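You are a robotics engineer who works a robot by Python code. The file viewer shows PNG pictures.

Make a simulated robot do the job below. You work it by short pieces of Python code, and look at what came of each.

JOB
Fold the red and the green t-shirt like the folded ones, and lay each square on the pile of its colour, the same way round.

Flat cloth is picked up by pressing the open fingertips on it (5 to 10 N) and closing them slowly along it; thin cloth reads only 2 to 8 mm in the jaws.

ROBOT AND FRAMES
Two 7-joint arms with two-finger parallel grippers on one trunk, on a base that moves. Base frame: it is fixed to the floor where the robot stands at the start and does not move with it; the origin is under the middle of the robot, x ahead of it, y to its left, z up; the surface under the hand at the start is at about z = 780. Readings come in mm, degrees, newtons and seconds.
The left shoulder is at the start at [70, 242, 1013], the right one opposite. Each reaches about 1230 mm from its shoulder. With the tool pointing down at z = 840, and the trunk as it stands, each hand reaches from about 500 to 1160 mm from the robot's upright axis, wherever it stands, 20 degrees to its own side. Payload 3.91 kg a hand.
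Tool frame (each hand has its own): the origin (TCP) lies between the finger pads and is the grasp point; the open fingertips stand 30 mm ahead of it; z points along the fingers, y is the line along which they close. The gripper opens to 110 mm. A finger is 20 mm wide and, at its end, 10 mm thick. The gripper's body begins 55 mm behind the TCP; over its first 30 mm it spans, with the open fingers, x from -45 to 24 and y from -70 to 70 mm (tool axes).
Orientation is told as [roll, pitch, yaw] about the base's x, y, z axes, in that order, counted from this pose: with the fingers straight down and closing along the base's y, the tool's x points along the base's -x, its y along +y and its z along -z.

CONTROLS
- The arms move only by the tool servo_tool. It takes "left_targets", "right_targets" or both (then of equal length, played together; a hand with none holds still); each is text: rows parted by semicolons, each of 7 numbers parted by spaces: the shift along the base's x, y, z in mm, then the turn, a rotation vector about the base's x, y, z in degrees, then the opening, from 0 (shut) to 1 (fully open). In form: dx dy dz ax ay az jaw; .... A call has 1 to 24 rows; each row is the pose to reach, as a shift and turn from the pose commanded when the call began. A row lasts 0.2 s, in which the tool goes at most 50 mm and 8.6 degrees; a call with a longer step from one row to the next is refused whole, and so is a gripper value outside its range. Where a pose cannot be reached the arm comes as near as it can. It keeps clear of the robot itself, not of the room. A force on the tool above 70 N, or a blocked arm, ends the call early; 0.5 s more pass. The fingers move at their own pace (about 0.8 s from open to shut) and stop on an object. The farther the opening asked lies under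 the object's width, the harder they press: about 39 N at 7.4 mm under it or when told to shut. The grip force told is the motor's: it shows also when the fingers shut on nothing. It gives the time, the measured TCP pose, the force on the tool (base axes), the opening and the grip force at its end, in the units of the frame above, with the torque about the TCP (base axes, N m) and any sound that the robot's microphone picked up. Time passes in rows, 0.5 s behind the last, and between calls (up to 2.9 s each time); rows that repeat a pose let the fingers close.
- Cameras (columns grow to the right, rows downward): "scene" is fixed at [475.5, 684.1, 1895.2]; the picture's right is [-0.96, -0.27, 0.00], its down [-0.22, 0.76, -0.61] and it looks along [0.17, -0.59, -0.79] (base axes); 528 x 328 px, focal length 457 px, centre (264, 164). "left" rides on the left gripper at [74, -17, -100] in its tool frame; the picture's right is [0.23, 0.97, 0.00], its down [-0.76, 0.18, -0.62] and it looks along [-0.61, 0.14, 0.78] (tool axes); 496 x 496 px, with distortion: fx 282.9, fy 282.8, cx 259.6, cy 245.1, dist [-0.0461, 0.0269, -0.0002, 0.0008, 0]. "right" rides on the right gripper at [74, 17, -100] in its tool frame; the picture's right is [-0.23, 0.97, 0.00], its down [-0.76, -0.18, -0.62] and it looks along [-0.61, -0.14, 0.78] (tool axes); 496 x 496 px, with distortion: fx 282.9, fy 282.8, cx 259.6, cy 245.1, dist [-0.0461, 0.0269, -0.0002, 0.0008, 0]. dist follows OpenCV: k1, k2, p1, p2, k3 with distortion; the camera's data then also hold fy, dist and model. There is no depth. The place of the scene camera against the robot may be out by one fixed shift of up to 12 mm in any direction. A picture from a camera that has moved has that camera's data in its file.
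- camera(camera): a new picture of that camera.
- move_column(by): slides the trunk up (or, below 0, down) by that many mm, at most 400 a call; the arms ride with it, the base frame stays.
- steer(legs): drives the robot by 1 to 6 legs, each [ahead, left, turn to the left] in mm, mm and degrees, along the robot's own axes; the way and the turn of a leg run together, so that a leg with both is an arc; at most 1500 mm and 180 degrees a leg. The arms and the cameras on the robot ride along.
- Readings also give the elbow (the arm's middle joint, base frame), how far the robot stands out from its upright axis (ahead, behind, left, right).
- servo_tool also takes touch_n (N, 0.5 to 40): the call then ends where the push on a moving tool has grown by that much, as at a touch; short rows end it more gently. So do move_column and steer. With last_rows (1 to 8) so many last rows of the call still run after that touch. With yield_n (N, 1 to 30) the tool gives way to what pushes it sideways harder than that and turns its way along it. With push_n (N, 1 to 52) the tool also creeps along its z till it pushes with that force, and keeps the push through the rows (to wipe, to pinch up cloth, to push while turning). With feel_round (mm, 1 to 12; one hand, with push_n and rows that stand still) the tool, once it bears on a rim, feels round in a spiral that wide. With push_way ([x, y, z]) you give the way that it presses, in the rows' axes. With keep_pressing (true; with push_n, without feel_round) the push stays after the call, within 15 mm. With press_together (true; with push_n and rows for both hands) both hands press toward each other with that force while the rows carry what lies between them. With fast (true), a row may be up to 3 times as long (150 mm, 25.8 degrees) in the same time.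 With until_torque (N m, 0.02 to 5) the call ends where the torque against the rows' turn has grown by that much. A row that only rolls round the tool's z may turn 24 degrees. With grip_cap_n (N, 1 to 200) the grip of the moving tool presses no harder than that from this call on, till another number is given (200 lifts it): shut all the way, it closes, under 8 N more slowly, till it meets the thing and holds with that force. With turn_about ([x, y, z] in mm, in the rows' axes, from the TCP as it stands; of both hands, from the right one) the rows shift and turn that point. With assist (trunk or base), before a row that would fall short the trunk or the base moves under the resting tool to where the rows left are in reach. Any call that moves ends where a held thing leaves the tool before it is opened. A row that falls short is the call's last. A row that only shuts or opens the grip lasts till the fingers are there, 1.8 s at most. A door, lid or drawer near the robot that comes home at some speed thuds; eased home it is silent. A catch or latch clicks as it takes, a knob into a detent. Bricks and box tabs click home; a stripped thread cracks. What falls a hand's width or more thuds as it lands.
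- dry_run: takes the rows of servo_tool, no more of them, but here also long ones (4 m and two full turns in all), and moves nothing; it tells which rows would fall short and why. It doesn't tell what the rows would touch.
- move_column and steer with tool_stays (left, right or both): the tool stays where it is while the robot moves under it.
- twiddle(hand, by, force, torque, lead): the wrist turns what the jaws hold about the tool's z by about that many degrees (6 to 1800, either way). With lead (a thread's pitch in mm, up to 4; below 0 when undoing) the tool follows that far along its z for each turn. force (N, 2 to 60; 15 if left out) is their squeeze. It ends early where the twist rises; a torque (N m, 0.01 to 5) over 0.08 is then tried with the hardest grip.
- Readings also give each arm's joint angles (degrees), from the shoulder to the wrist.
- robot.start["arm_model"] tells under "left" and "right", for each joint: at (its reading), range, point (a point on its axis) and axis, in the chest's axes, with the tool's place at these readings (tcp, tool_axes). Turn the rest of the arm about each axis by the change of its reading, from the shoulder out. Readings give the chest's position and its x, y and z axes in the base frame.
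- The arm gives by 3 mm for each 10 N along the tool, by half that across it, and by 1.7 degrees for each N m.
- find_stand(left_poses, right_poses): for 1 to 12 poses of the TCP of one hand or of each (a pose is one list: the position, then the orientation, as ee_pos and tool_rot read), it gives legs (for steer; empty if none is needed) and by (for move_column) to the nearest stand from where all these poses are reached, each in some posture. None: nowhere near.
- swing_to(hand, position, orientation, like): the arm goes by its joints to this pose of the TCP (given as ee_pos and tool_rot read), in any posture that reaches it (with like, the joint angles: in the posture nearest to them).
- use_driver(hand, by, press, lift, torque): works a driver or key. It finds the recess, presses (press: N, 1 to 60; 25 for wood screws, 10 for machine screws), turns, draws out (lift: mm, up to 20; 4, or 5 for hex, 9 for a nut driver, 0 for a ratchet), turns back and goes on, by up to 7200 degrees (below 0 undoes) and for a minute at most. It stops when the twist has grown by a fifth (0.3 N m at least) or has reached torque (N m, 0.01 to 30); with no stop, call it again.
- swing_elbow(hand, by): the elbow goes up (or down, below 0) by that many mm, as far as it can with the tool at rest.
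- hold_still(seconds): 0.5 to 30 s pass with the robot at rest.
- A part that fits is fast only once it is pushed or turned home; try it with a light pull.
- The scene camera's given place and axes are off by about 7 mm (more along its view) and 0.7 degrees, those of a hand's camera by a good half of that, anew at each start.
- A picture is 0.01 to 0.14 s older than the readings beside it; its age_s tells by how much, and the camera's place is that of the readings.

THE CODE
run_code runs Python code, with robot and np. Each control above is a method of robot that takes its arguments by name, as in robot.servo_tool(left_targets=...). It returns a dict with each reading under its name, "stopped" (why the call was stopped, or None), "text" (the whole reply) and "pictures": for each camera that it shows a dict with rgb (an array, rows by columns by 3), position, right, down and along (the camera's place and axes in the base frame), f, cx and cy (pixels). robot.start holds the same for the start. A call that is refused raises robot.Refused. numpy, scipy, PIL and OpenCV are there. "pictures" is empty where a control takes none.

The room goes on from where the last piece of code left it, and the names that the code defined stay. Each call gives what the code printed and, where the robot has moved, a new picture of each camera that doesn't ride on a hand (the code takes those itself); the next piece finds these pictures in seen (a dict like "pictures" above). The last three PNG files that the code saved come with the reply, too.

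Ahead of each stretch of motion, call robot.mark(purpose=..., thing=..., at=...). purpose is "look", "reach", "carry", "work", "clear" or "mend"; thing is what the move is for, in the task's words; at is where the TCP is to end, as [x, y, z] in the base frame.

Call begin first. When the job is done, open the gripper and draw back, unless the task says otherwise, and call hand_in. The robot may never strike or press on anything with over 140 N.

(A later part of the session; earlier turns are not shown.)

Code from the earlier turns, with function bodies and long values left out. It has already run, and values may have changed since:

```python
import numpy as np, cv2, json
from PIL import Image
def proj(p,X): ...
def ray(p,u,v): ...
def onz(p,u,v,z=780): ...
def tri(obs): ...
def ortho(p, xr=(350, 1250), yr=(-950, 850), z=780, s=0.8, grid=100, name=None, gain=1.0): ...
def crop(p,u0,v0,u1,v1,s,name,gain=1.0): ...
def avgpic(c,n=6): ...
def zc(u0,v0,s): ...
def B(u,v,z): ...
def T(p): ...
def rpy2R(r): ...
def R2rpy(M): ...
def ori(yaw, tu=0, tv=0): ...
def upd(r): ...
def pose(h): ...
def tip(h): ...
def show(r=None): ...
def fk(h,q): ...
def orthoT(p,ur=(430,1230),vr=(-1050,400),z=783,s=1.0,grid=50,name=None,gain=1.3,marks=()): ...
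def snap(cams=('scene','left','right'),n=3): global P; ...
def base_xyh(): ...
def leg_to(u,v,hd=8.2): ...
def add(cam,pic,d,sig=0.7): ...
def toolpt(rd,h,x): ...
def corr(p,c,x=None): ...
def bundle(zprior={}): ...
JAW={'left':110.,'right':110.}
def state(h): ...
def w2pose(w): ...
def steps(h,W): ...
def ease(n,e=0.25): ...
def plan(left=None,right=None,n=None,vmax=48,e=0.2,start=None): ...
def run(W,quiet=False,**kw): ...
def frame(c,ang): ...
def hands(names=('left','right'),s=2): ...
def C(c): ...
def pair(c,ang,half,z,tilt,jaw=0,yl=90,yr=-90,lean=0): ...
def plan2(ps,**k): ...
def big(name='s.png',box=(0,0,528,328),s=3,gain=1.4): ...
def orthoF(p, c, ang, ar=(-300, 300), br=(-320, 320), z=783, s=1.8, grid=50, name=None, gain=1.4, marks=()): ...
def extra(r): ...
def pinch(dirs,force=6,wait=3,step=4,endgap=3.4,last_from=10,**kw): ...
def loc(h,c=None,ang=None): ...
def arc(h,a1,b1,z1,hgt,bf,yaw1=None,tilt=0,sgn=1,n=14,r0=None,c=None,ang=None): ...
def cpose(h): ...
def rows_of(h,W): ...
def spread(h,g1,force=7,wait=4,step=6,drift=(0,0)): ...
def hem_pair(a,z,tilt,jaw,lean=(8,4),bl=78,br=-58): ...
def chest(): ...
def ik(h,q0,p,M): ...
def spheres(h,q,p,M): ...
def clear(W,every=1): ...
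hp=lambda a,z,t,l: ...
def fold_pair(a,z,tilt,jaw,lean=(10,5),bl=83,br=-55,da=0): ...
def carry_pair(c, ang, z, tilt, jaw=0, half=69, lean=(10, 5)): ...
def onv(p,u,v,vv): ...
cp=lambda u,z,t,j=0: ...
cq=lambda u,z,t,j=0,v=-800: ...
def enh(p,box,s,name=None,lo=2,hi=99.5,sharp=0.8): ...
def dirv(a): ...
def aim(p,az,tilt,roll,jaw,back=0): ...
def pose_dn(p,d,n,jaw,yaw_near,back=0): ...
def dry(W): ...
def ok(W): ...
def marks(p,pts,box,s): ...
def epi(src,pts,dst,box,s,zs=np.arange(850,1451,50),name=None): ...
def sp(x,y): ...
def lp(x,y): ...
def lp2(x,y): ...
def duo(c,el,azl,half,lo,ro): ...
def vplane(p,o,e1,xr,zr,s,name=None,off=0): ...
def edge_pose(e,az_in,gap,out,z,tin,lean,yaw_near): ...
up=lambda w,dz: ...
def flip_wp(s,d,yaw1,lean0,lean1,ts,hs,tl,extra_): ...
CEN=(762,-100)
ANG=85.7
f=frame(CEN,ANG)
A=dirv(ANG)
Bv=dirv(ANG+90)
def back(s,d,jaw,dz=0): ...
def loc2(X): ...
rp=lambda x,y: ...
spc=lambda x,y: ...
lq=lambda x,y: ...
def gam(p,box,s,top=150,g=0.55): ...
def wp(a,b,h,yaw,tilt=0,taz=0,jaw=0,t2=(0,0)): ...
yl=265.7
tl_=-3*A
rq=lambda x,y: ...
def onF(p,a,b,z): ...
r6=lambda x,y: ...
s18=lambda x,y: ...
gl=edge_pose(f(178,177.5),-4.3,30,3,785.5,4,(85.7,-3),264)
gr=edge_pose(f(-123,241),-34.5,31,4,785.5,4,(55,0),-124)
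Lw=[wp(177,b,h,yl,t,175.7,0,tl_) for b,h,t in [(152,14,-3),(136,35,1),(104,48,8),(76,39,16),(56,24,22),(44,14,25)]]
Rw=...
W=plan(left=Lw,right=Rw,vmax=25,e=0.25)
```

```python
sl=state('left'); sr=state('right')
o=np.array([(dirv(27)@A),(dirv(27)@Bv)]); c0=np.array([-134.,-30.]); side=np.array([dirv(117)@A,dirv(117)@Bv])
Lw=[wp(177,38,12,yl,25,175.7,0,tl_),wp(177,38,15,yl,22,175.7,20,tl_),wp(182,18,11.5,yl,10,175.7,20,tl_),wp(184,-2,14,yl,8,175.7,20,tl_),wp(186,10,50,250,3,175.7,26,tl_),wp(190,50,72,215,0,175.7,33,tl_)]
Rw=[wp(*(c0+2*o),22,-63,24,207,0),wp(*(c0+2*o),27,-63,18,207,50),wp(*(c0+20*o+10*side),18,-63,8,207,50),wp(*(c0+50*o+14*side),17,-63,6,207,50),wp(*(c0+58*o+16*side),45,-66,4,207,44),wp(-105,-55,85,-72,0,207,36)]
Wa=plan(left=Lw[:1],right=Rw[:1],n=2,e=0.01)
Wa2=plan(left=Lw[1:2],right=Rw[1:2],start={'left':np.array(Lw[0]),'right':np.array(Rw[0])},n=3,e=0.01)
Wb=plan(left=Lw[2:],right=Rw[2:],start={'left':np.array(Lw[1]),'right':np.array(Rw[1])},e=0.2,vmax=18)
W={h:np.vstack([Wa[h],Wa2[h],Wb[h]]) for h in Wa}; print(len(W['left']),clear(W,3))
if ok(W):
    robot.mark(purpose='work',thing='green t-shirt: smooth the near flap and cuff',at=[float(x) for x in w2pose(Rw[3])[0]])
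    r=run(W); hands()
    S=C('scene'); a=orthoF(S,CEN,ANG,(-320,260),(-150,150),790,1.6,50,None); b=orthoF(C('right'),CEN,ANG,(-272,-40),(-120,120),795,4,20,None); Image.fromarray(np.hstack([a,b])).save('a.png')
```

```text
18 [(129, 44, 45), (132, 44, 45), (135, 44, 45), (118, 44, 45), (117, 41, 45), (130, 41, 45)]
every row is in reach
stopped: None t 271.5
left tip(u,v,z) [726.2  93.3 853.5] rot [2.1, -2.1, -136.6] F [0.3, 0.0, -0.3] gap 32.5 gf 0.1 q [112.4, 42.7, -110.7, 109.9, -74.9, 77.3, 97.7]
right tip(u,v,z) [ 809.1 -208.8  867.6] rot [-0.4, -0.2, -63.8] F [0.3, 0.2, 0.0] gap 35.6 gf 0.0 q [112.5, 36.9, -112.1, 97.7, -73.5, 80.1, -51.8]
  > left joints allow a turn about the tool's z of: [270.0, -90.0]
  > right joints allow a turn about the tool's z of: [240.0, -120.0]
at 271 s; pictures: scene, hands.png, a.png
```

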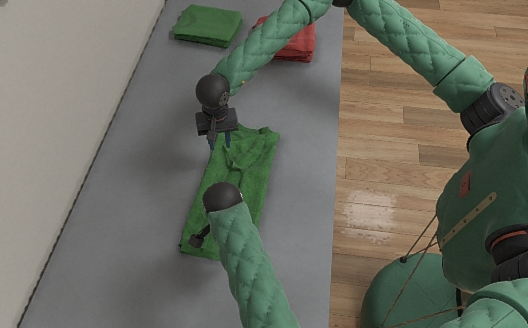

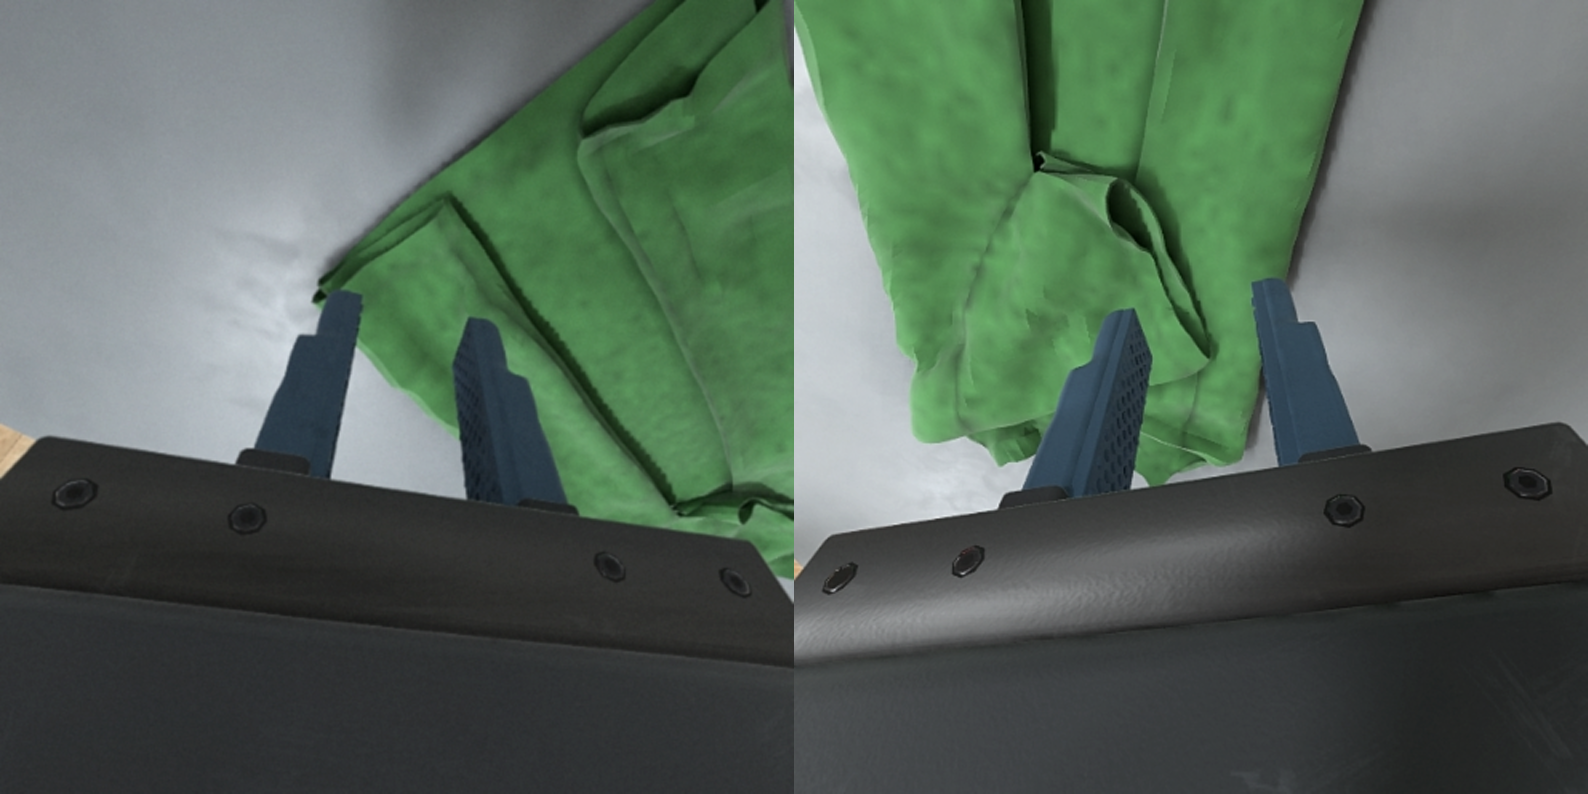

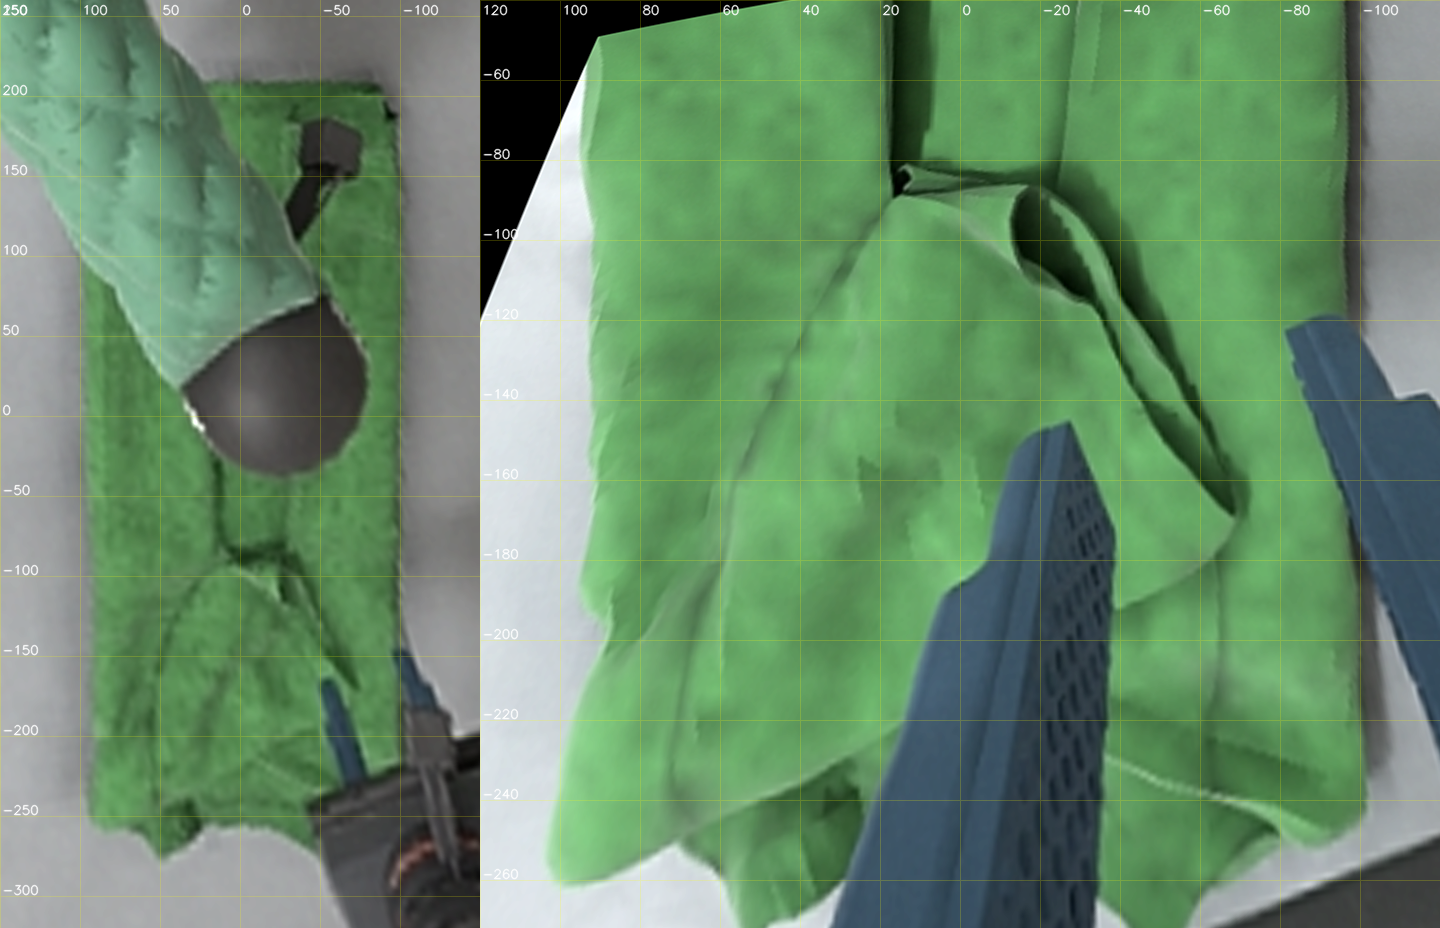

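```python
yr=ANG-270; yL=ANG+90
Rw=[wp(-180,40,75,-150,0,0,38),wp(-222,82,38,yr,0,0,38),wp(-222,83,1.5,yr,0,0,38)]
Lw=[wp(192,62,72,195,4,-4.3,33),wp(193,68,70,yL,8,-4.3,33),wp(193,68,70,yL,8,-4.3,33)]
W=plan(left=Lw,right=Rw,vmax=30,e=0.3); W={h:np.vstack([w,w[-1:]]) for h,w in W.items()}; print(len(W['left']),clear(W,3))
R2=[wp(-220,80,34,yr,0,0,36),wp(-160,25,50,yr,0,0,20),wp(-108,-17,34,yr,0,0,8),wp(-106,-19,3.5,yr,0,0,8)]
W2=plan(right=R2,start={'right':np.array(Rw[-1])},vmax=32,e=0.25); W2={'right':np.vstack([W2['right'],W2['right'][-1:]])}
if ok(W):
    robot.mark(purpose='work',thing='green t-shirt: press the shoulder fold and cuff flat',at=[float(x) for x in w2pose(Rw[-1])[0]])
    r=run(W); 
    if not r['stopped']: r=run(W2)
    hands()
    S=C('scene'); a=orthoF(S,CEN,ANG,(-320,260),(-150,150),790,1.6,50,None); b=orthoF(C('left'),CEN,ANG,(8,240),(-120,120),787,4,20,None); Image.fromarray(np.hstack([a,b])).save('a.png')
```

```text
26 [(141, 41, 45), (147, 41, 45), (166, 41, 45), (195, 41, 45), (220, 40, 26), (233, 40, 26), (263, 40, 27), (271, 40, 25), (274, 40, 25)]
every row is in reach
stopped: None t 278.0
left tip(u,v,z) [708.4  98.  852.3] rot [-0.1, 7.9, -176.1] F [0.1, 0.5, -0.5] gap 32.5 gf 0.0 q [112.8, 44.8, -110.4, 116.5, -85.0, 76.0, 64.6]
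right tip(u,v,z) [ 662.7 -315.   785. ] rot [-0.2, 0.0, -176.1] F [-0.1, 0.2, 6.6] gap 35.3 gf 0.8 q [117.8, 53.1, -124.1, 120.1, -81.4, 72.0, 65.3]
  > left joints allow a turn about the tool's z of: [230.0, -110.0]
  > right joints allow a turn about the tool's z of: [110.0, -230.0]
stopped: None t 280.6
left tip(u,v,z) [708.4  98.6 852.3] rot [0.0, 7.9, -176.1] F [-0.1, 0.4, -0.7] gap 32.5 gf 0.1 q [112.9, 44.9, -110.3, 116.7, -85.0, 76.0, 64.8]
right tip(u,v,z) [ 772.6 -206.6  787.2] rot [0.3, 0.1, -176.0] F [0.0, -0.1, 1.7] gap 6.8 gf 0.7 q [113.1, 36.7, -120.6, 103.9, -75.8, 70.4, 64.5]
  > right joints allow a turn about the tool's z of: [120.0, -230.0]
at 281 s; pictures: scene, hands.png, a.png
```

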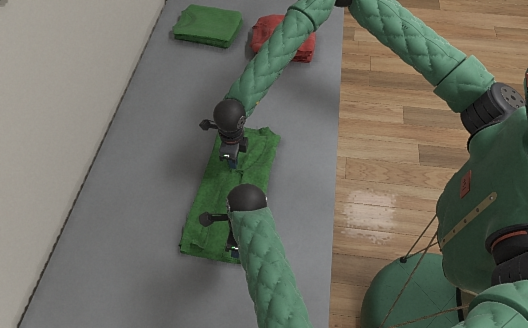

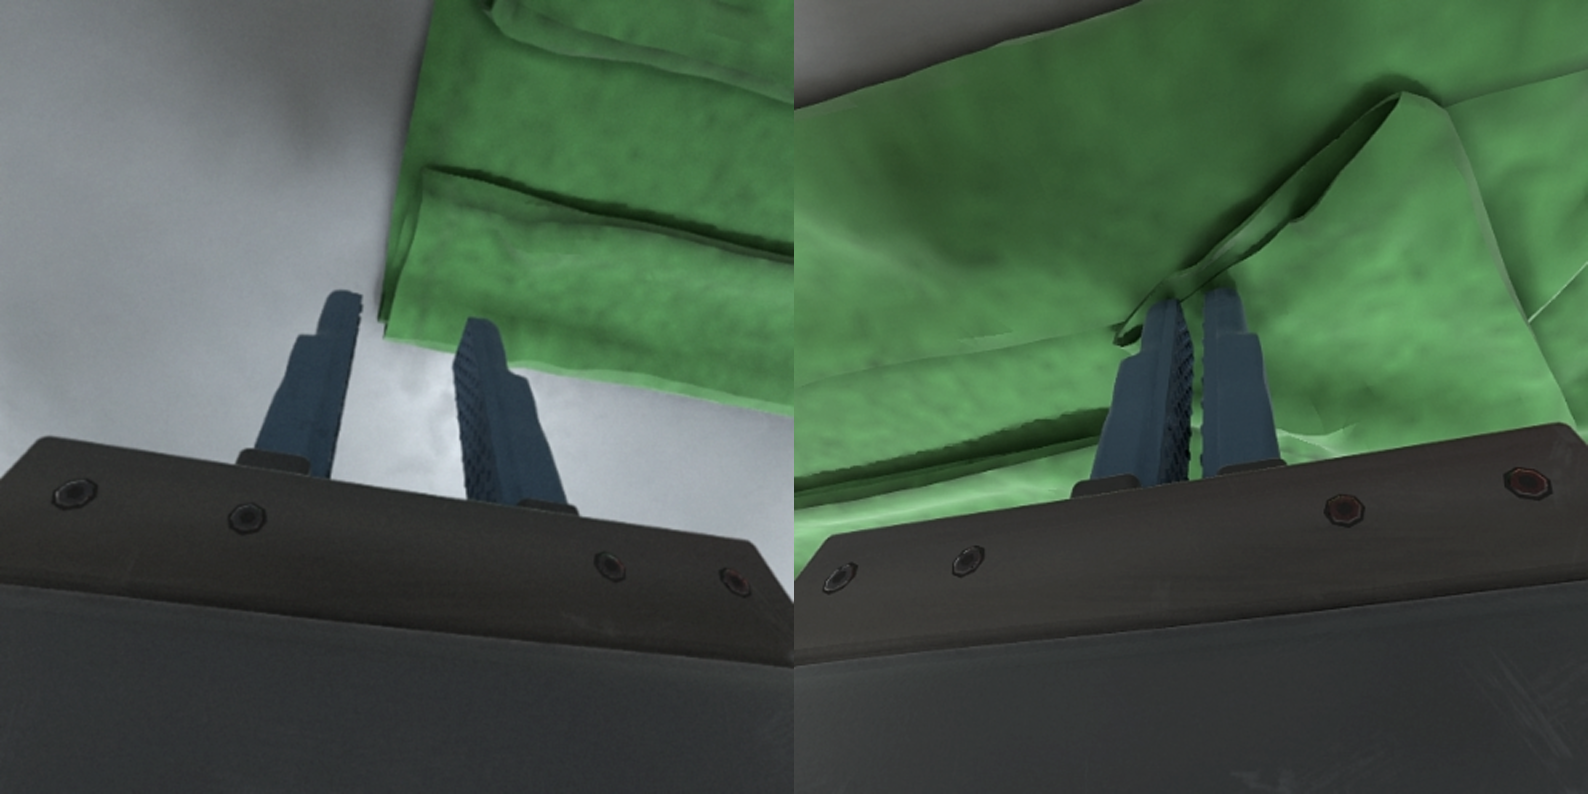

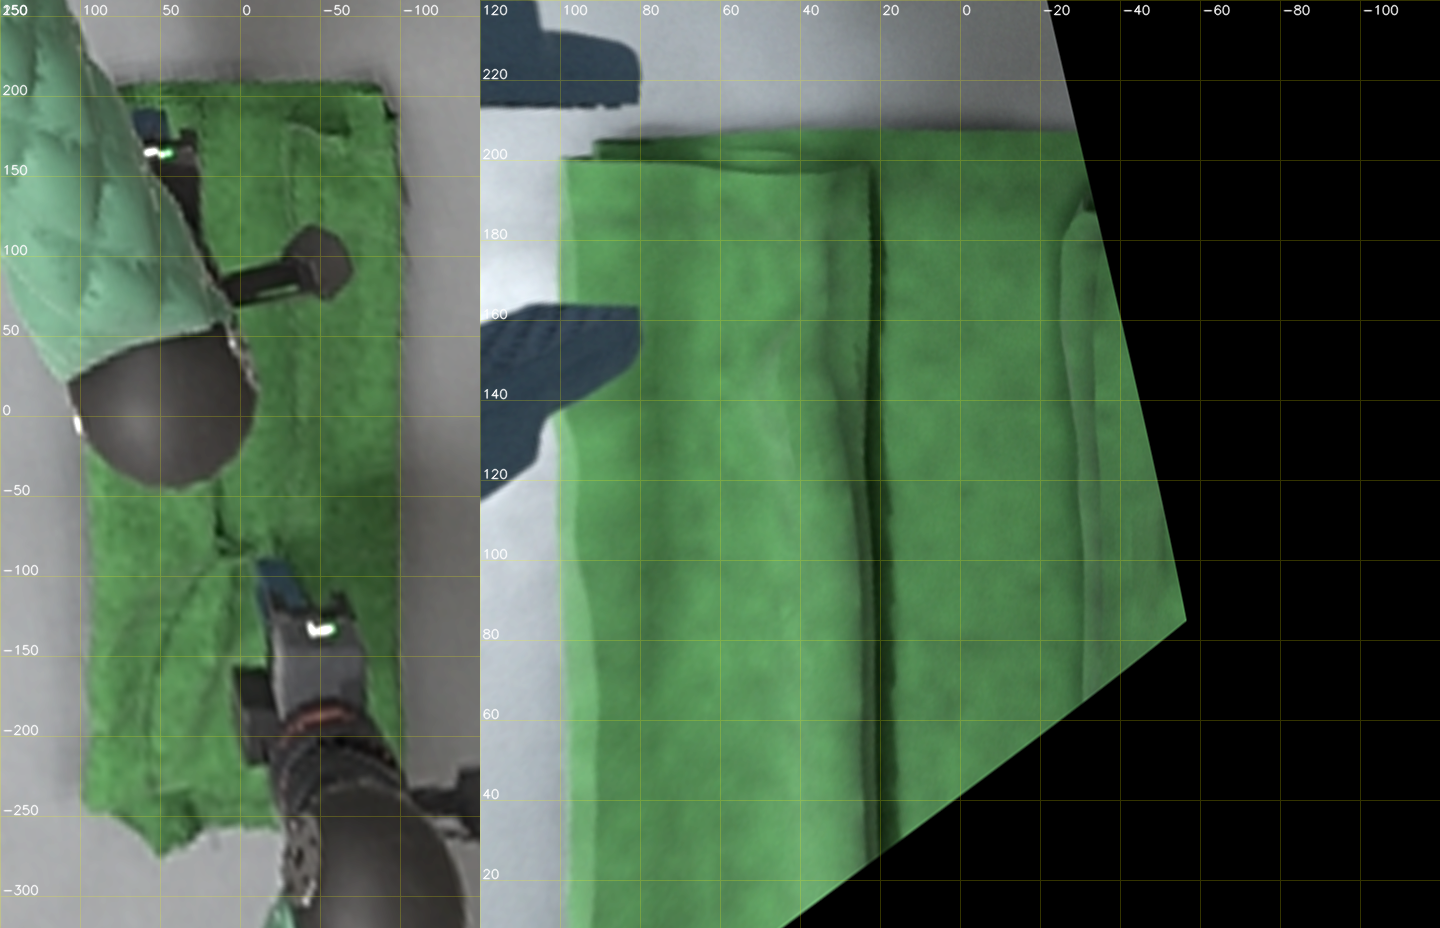

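```python
def hp(a,h,tilt,jaw,bl=71,br=-67,lean=(10,5),da=0):
    return [*f(a+da,bl),782+h,yL,*(tilt*A-lean[0]*Bv),jaw],[*f(a,br),782+h,yr,*(tilt*A+lean[1]*Bv),jaw]
l,r_=hp(196,45,-6,34,da=-1)
Rw=[wp(-100,-22,45,yr,0,0,14),wp(60,-60,75,yr,3,175.7,28),r_]
Lw=[wp(193,69,70,yL,9,-4.3,33),wp(194,70,62,yL,10,-4.3,33,-3*A),l]
W=plan(left=Lw,right=Rw,vmax=42,e=0.25); print(len(W['left']),clear(W,2))
if ok(W):
    robot.mark(purpose='reach',thing='green t-shirt, hem',at=[float(x) for x in w2pose(r_)[0]])
    r=run(W); hands()
    S=C('scene'); a=orthoF(S,CEN,ANG,(-320,260),(-150,150),790,1.6,50,None); b=orthoF(C('right'),CEN,ANG,(120,236),(-120,120),786,4,20,None); c=orthoF(C('left'),CEN,ANG,(120,236),(-120,120),786,4,20,None)
    Image.fromarray(np.hstack([a,np.vstack([b,c])])).save('a.png')
```

```text
13 [(169, 42, 25), (159, 42, 25), (121, 42, 24), (90, 42, 24), (44, 45, 25), (25, 45, 44), (11, 45, 44)]
every row is in reach
stopped: None t 283.8
left tip(u,v,z) [706.3 100.5 826.9] rot [5.7, 10.5, -175.4] F [0.3, 0.5, -0.4] gap 32.5 gf 0.1 q [110.1, 47.9, -109.7, 118.7, -88.2, 70.0, 65.2]
right tip(u,v,z) [843.5  90.5 827.1] rot [6.1, -5.1, -176.6] F [0.1, 0.3, 0.1] gap 33.2 gf 0.0 q [108.1, 3.7, -114.1, 71.6, -63.1, 82.7, 65.3]
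  > left joints allow a turn about the tool's z of: [230.0, -110.0]
  > right joints allow a turn about the tool's z of: [120.0, -240.0]
at 284 s; pictures: scene, hands.png, a.png
```

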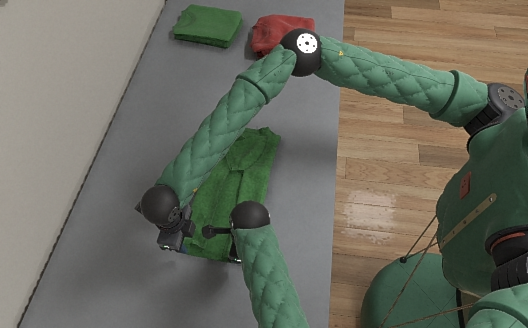

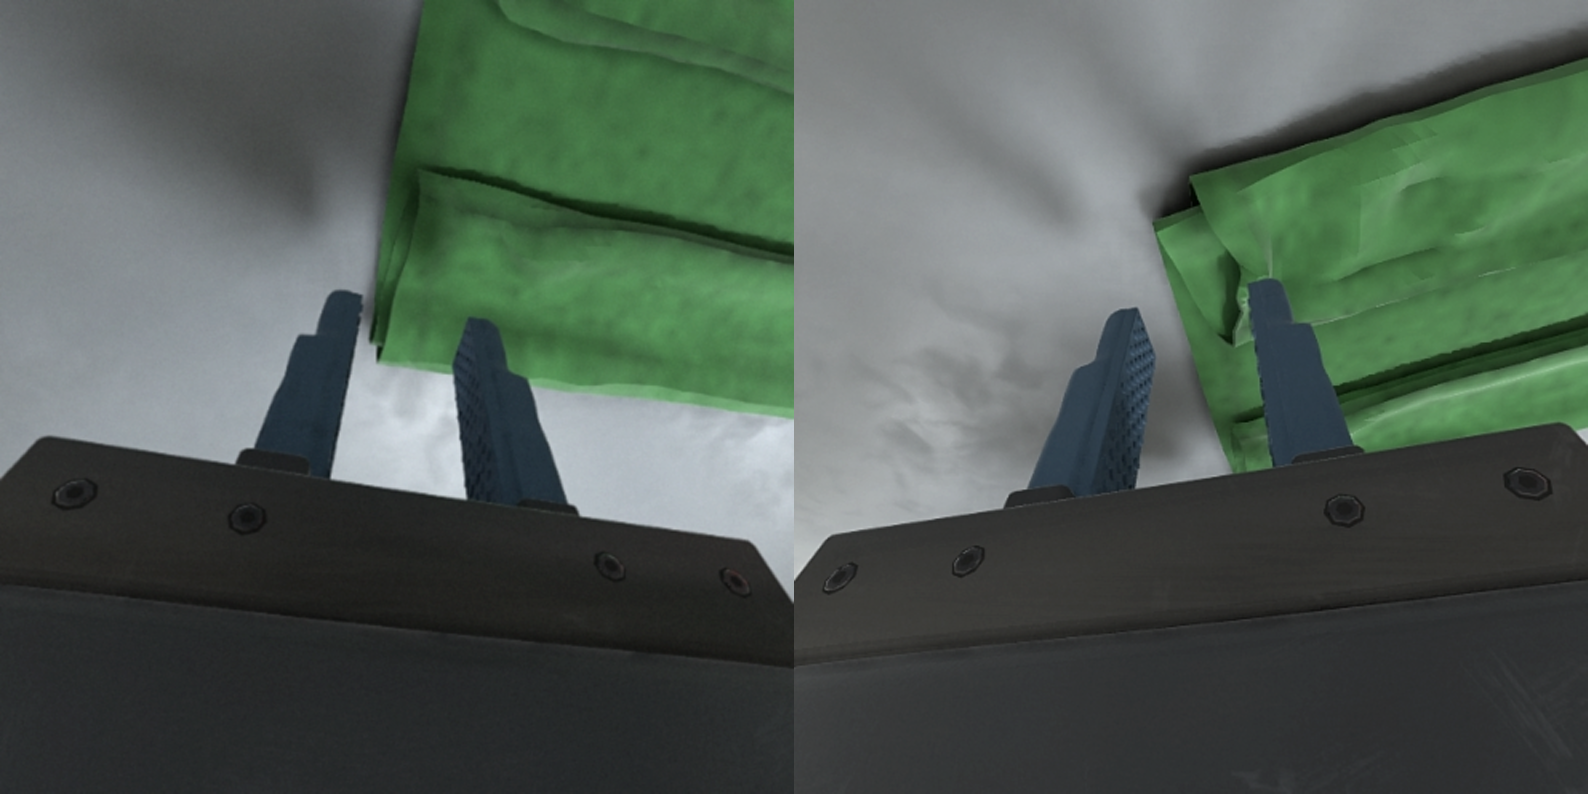

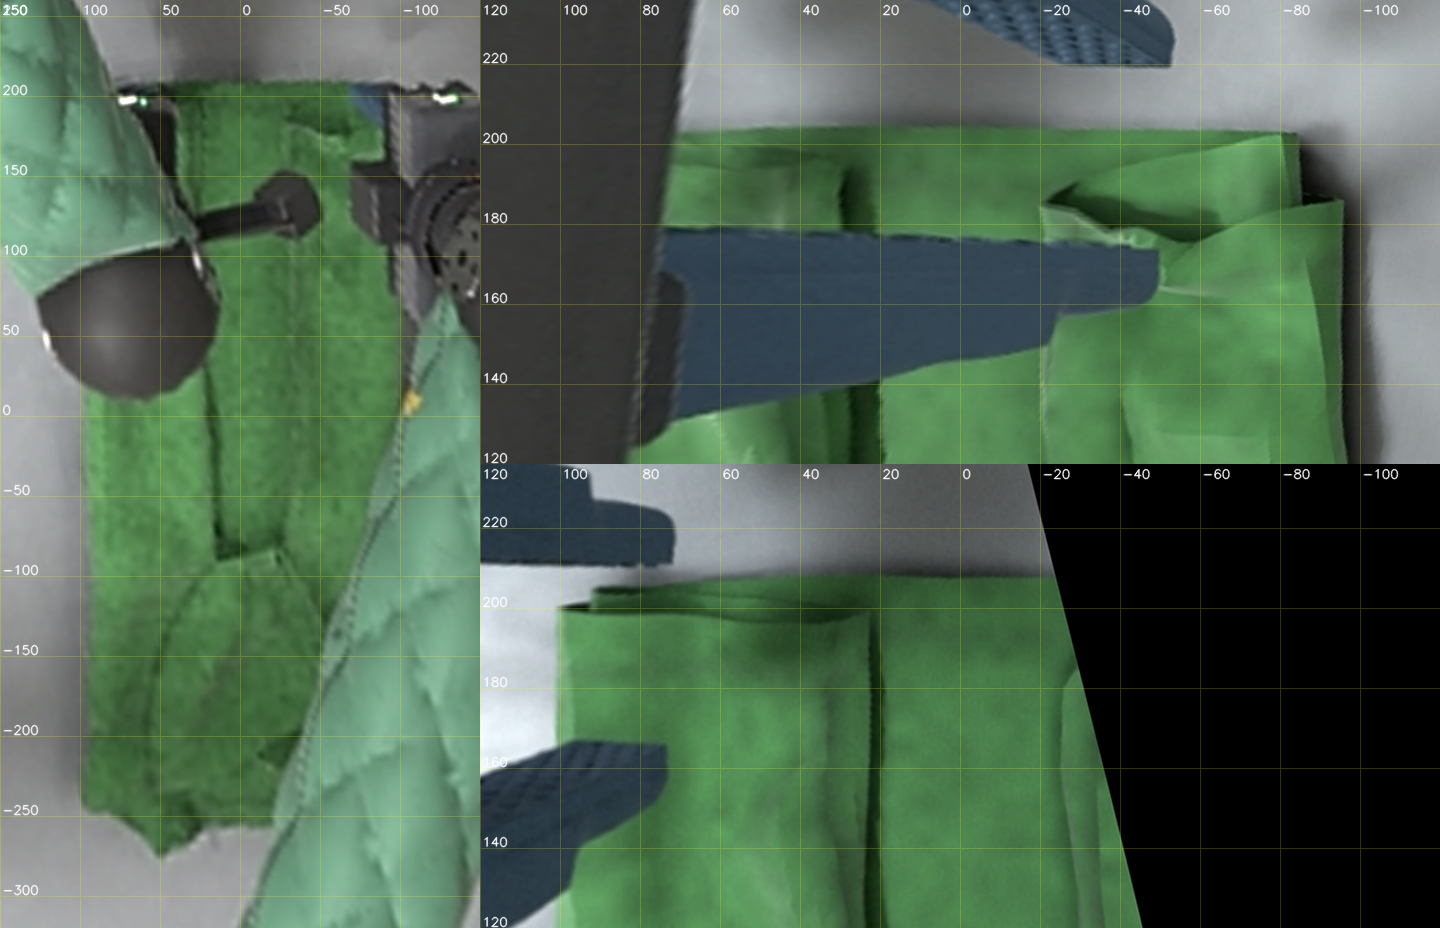

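```python
l,_=hp(194,5,-6,32.5); _,r_=hp(188.5,5,-6,37)
W=plan(left=[up(l,18),l],right=[up(r_,18),r_],vmax=18,e=0.3); print(len(W['left']),clear(W,2))
if ok(W):
    r=run(W); hands()
```

```text
3 [(13, 45, 44), (13, 45, 44)]
every row is in reach
stopped: None t 285.0
left tip(u,v,z) [705.5  98.2 786.6] rot [6.2, 9.7, -175.7] F [0.3, 0.4, 0.0] gap 32.5 gf 0.2 q [107.6, 47.5, -111.5, 118.6, -90.5, 67.3, 65.5]
right tip(u,v,z) [843.   82.9 786.4] rot [6.2, -5.2, -176.6] F [-0.1, 0.0, 0.3] gap 36.3 gf 0.0 q [106.0, 4.1, -115.3, 72.5, -64.8, 80.4, 65.7]
  > left joints allow a turn about the tool's z of: [230.0, -100.0]
  > right joints allow a turn about the tool's z of: [120.0, -240.0]
at 285 s; pictures: scene, hands.png
```

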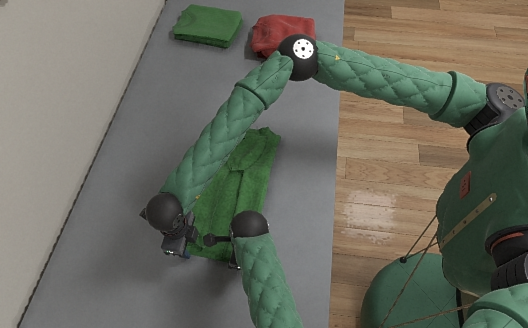

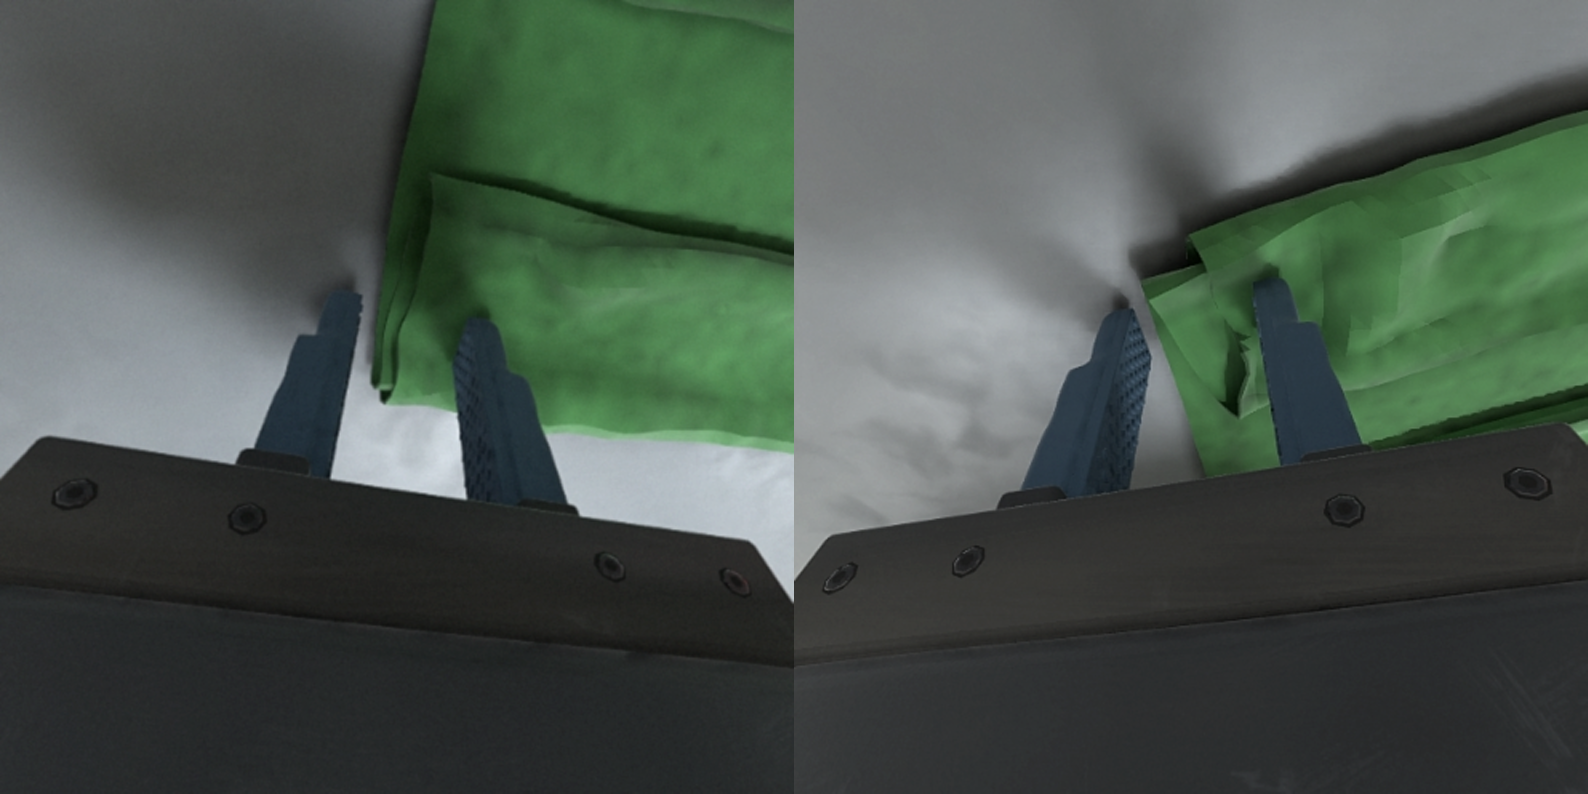

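```python
robot.mark(purpose='reach',thing='green t-shirt, hem',at=[float(x) for x in pose('right')[0]])
r=pinch({'left':-A*0.85,'right':-A*0.85},force=6,wait=4); hands()
print(loc2(state('left')[:3]),loc2(state('right')[:3]))
```

```text
stopped: None t 288.0
left tip(u,v,z) [705.4  86.2 785.1] rot [6.5, 9.8, -175.7] F [0.6, 1.9, 6.6] gap 4.0 gf 15.5 q [107.0, 46.4, -111.1, 118.3, -90.7, 67.0, 66.4]
right tip(u,v,z) [841.9  68.9 784.2] rot [6.1, -5.1, -176.4] F [-0.5, 1.3, 3.8] gap 3.7 gf 39.0 q [106.0, 5.5, -115.4, 73.9, -65.3, 79.9, 65.5]
[181.4  70.4 785.1] [174.4 -67.  784.2]
at 288 s; pictures: scene, hands.png
```

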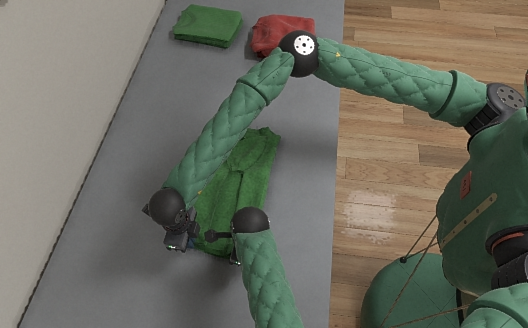

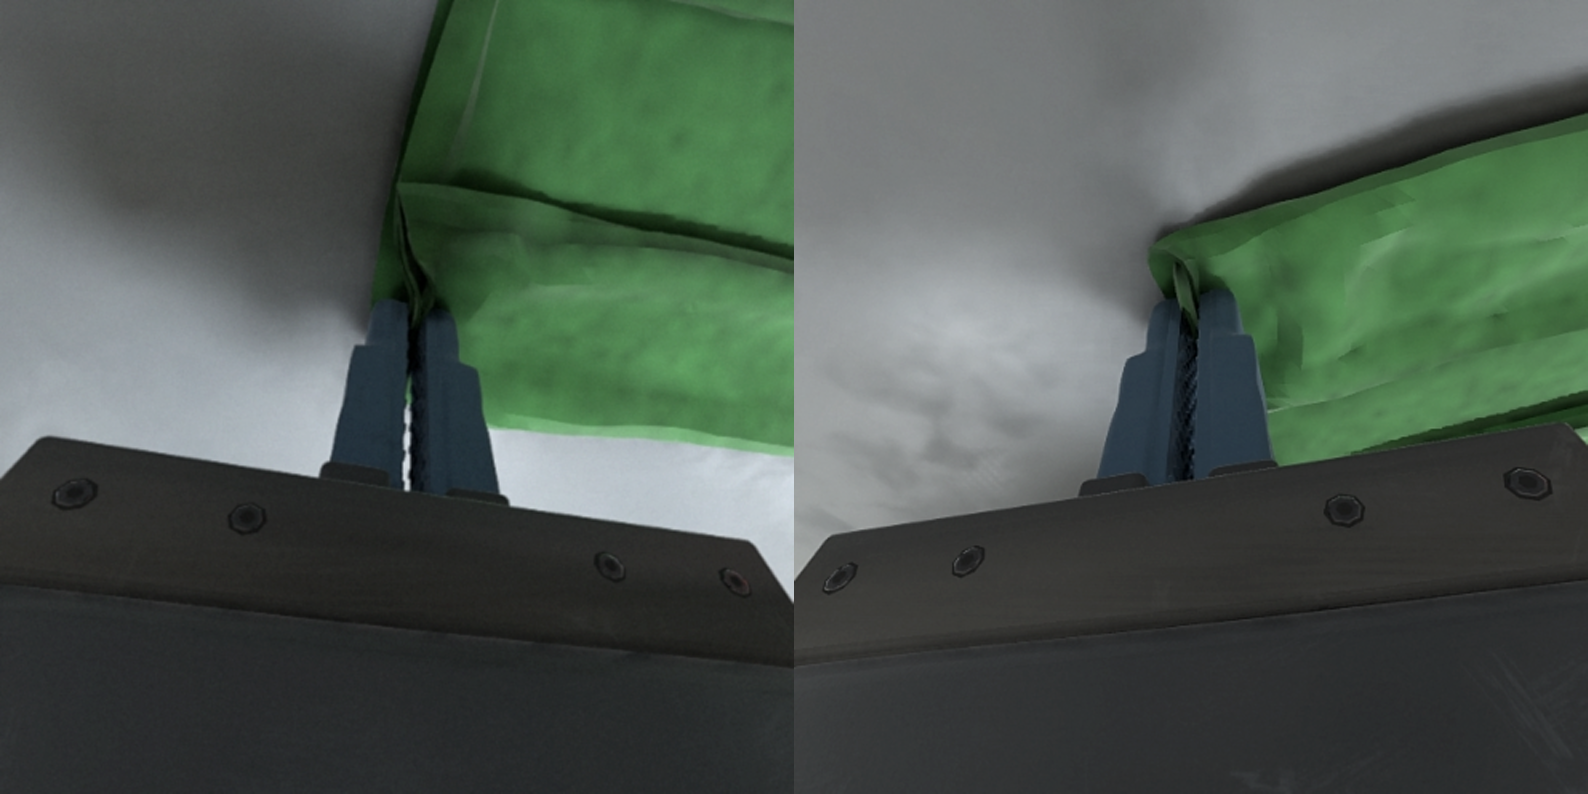

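```python
pts=[(171,22,-5,7),(132,70,0,6),(48,112,8,3),(-40,118,16,0),(-127,86,24,-4),(-190,44,31,-6),(-220,23,35,-7)]
ps=[hp(a,h,t,0,bl=70.4,br=-67,lean=(10.5,5.5),da=da) for a,h,t,da in pts]
W=plan2(ps,vmax=32,e=0.22); print(len(W['left']),clear(W,2))
if ok(W):
    robot.mark(purpose='work',thing='green t-shirt: fold it in half, hem to shoulders',at=[float(x) for x in w2pose(ps[-1][1])[0]])
    r=run(W); hands()
    S=C('scene'); orthoF(S,CEN,ANG,(-330,60),(-170,170),796,2.4,50,'a.png')
```

```text
20 [(14, 45, 44), (15, 45, 44), (15, 45, 44), (15, 45, 44), (14, 45, 44), (14, 45, 44), (13, 45, 44), (13, 45, 44), (12, 45, 44), (12, 45, 44)]
every row is in reach
stopped: None t 293.2
left tip(u,v,z) [ 674.2 -322.   804.7] rot [-35.6, 9.8, -179.3] F [0.0, 1.1, -0.6] gap 3.7 gf 14.7 q [110.6, -14.1, -113.8, 82.6, -79.2, 99.5, 84.4]
right tip(u,v,z) [ 811.8 -325.7  804.4] rot [-35.1, -5.2, -174.3] F [0.1, 0.3, 0.2] gap 3.7 gf 38.5 q [98.3, 55.9, -103.4, 95.1, -54.5, 65.0, 33.8]
  > left joints allow a turn about the tool's z of: [250.0, -90.0]
  > right joints allow a turn about the tool's z of: [160.0, -210.0]
at 294 s; pictures: scene, hands.png, a.png
```

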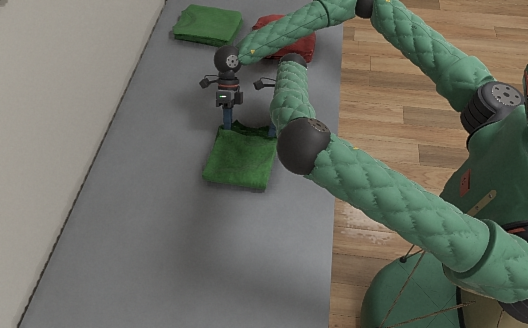

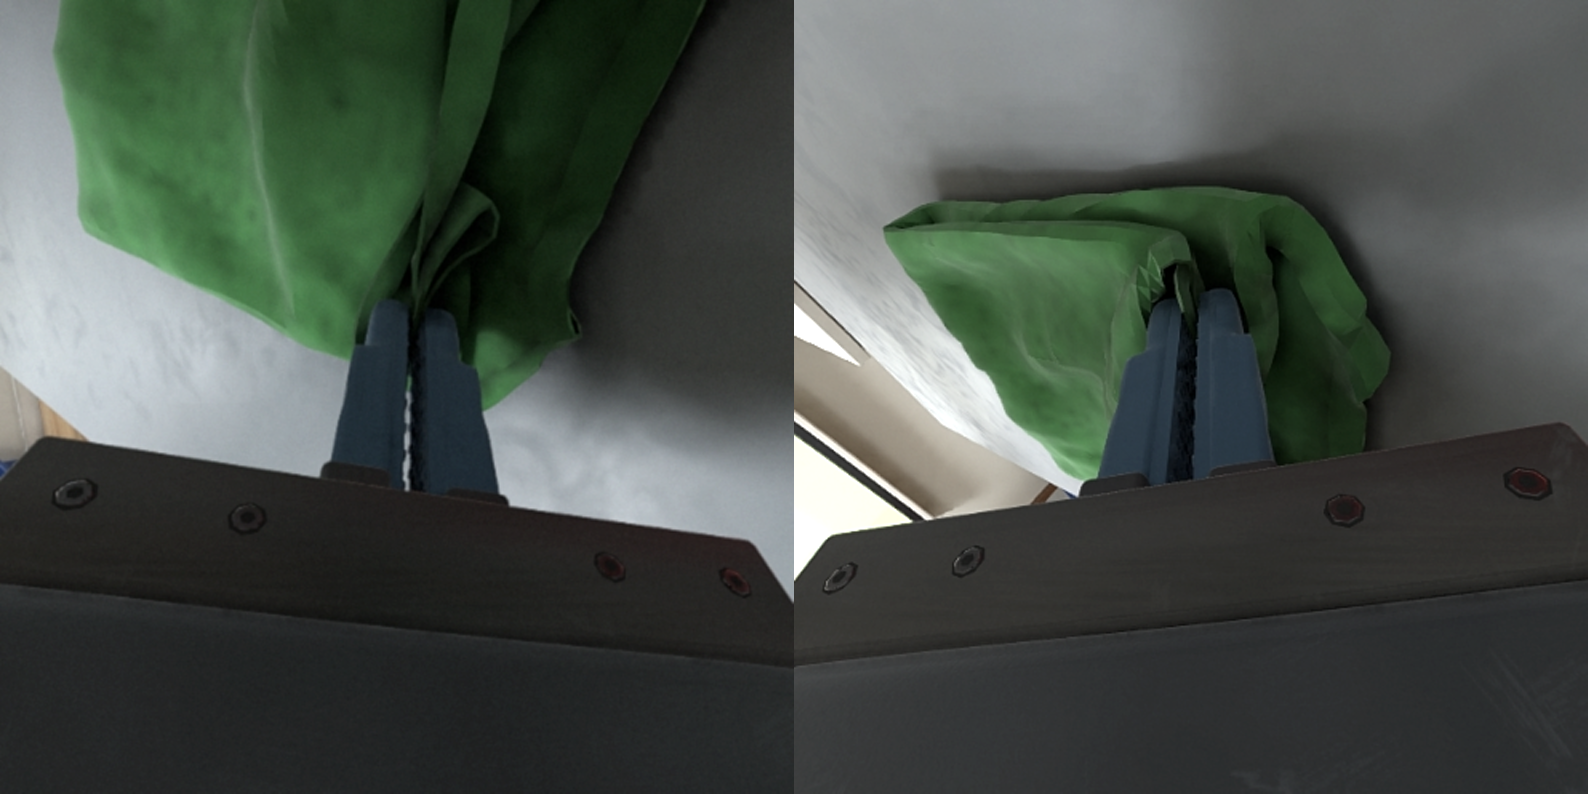

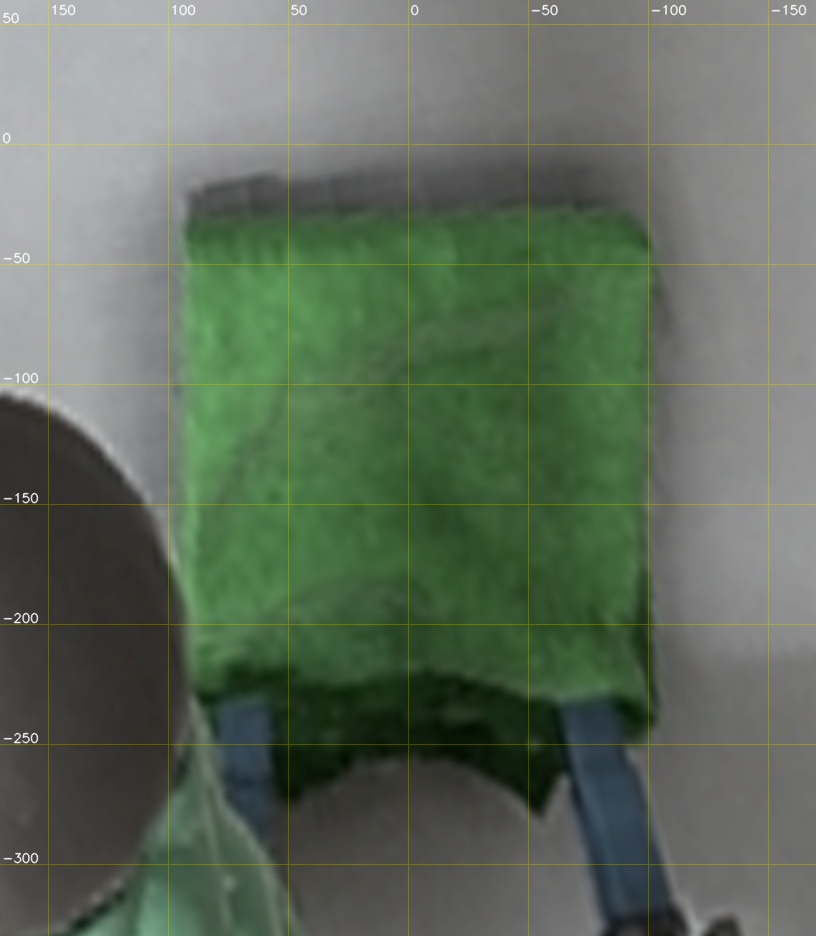

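```python
kw=dict(bl=70.4,br=-67,lean=(10.5,5.5))
p0=hp(-221,27,32,24,da=-6,**kw)
ps=[hp(-238,20,20,24,da=-5,**kw),hp(-262,17,12,24,da=-2,**kw),hp(-272,42,8,26,da=0,**kw),hp(-215,80,2,32,da=0,**kw)]
Wa=plan2([p0],n=3,e=0.01); Wb=plan2(ps,start={'left':np.array(p0[0]),'right':np.array(p0[1])},vmax=20,e=0.2)
W={h:np.vstack([Wa[h],Wb[h]]) for h in Wa}; print(len(W['left']),clear(W,2))
if ok(W):
    robot.mark(purpose='work',thing='green t-shirt: smooth the hem down',at=[float(x) for x in w2pose(ps[1][1])[0]])
    r=run(W); hands()
    S=C('scene'); a=orthoF(S,CEN,ANG,(-310,10),(-130,130),796,2.6,50,None);b=orthoF(C('left'),CEN,ANG,(-310,10),(-130,130),798,2.6,50,None);c=orthoF(C('right'),CEN,ANG,(-310,10),(-130,130),798,2.6,50,None); Image.fromarray(np.hstack([a,b,c])).save('a.png')
```

```text
14 [(12, 45, 44), (12, 45, 44), (13, 45, 44), (13, 45, 44), (14, 45, 44), (14, 45, 44), (14, 45, 44)]
every row is in reach
stopped: None t 297.5
left tip(u,v,z) [ 675.2 -309.3  862.7] rot [-2.0, 10.5, -176.1] F [0.0, -0.1, -0.5] gap 31.6 gf 0.0 q [109.6, 3.2, -102.4, 96.8, -82.9, 78.3, 87.4]
right tip(u,v,z) [ 812.7 -319.4  862.6] rot [-2.1, -5.4, -176.3] F [0.1, -0.1, 0.0] gap 31.3 gf 0.1 q [112.1, 45.0, -112.8, 95.2, -70.1, 83.6, 50.3]
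  > left joints allow a turn about the tool's z of: [250.0, -100.0]
  > right joints allow a turn about the tool's z of: [130.0, -220.0]
at 297 s; pictures: scene, hands.png
```

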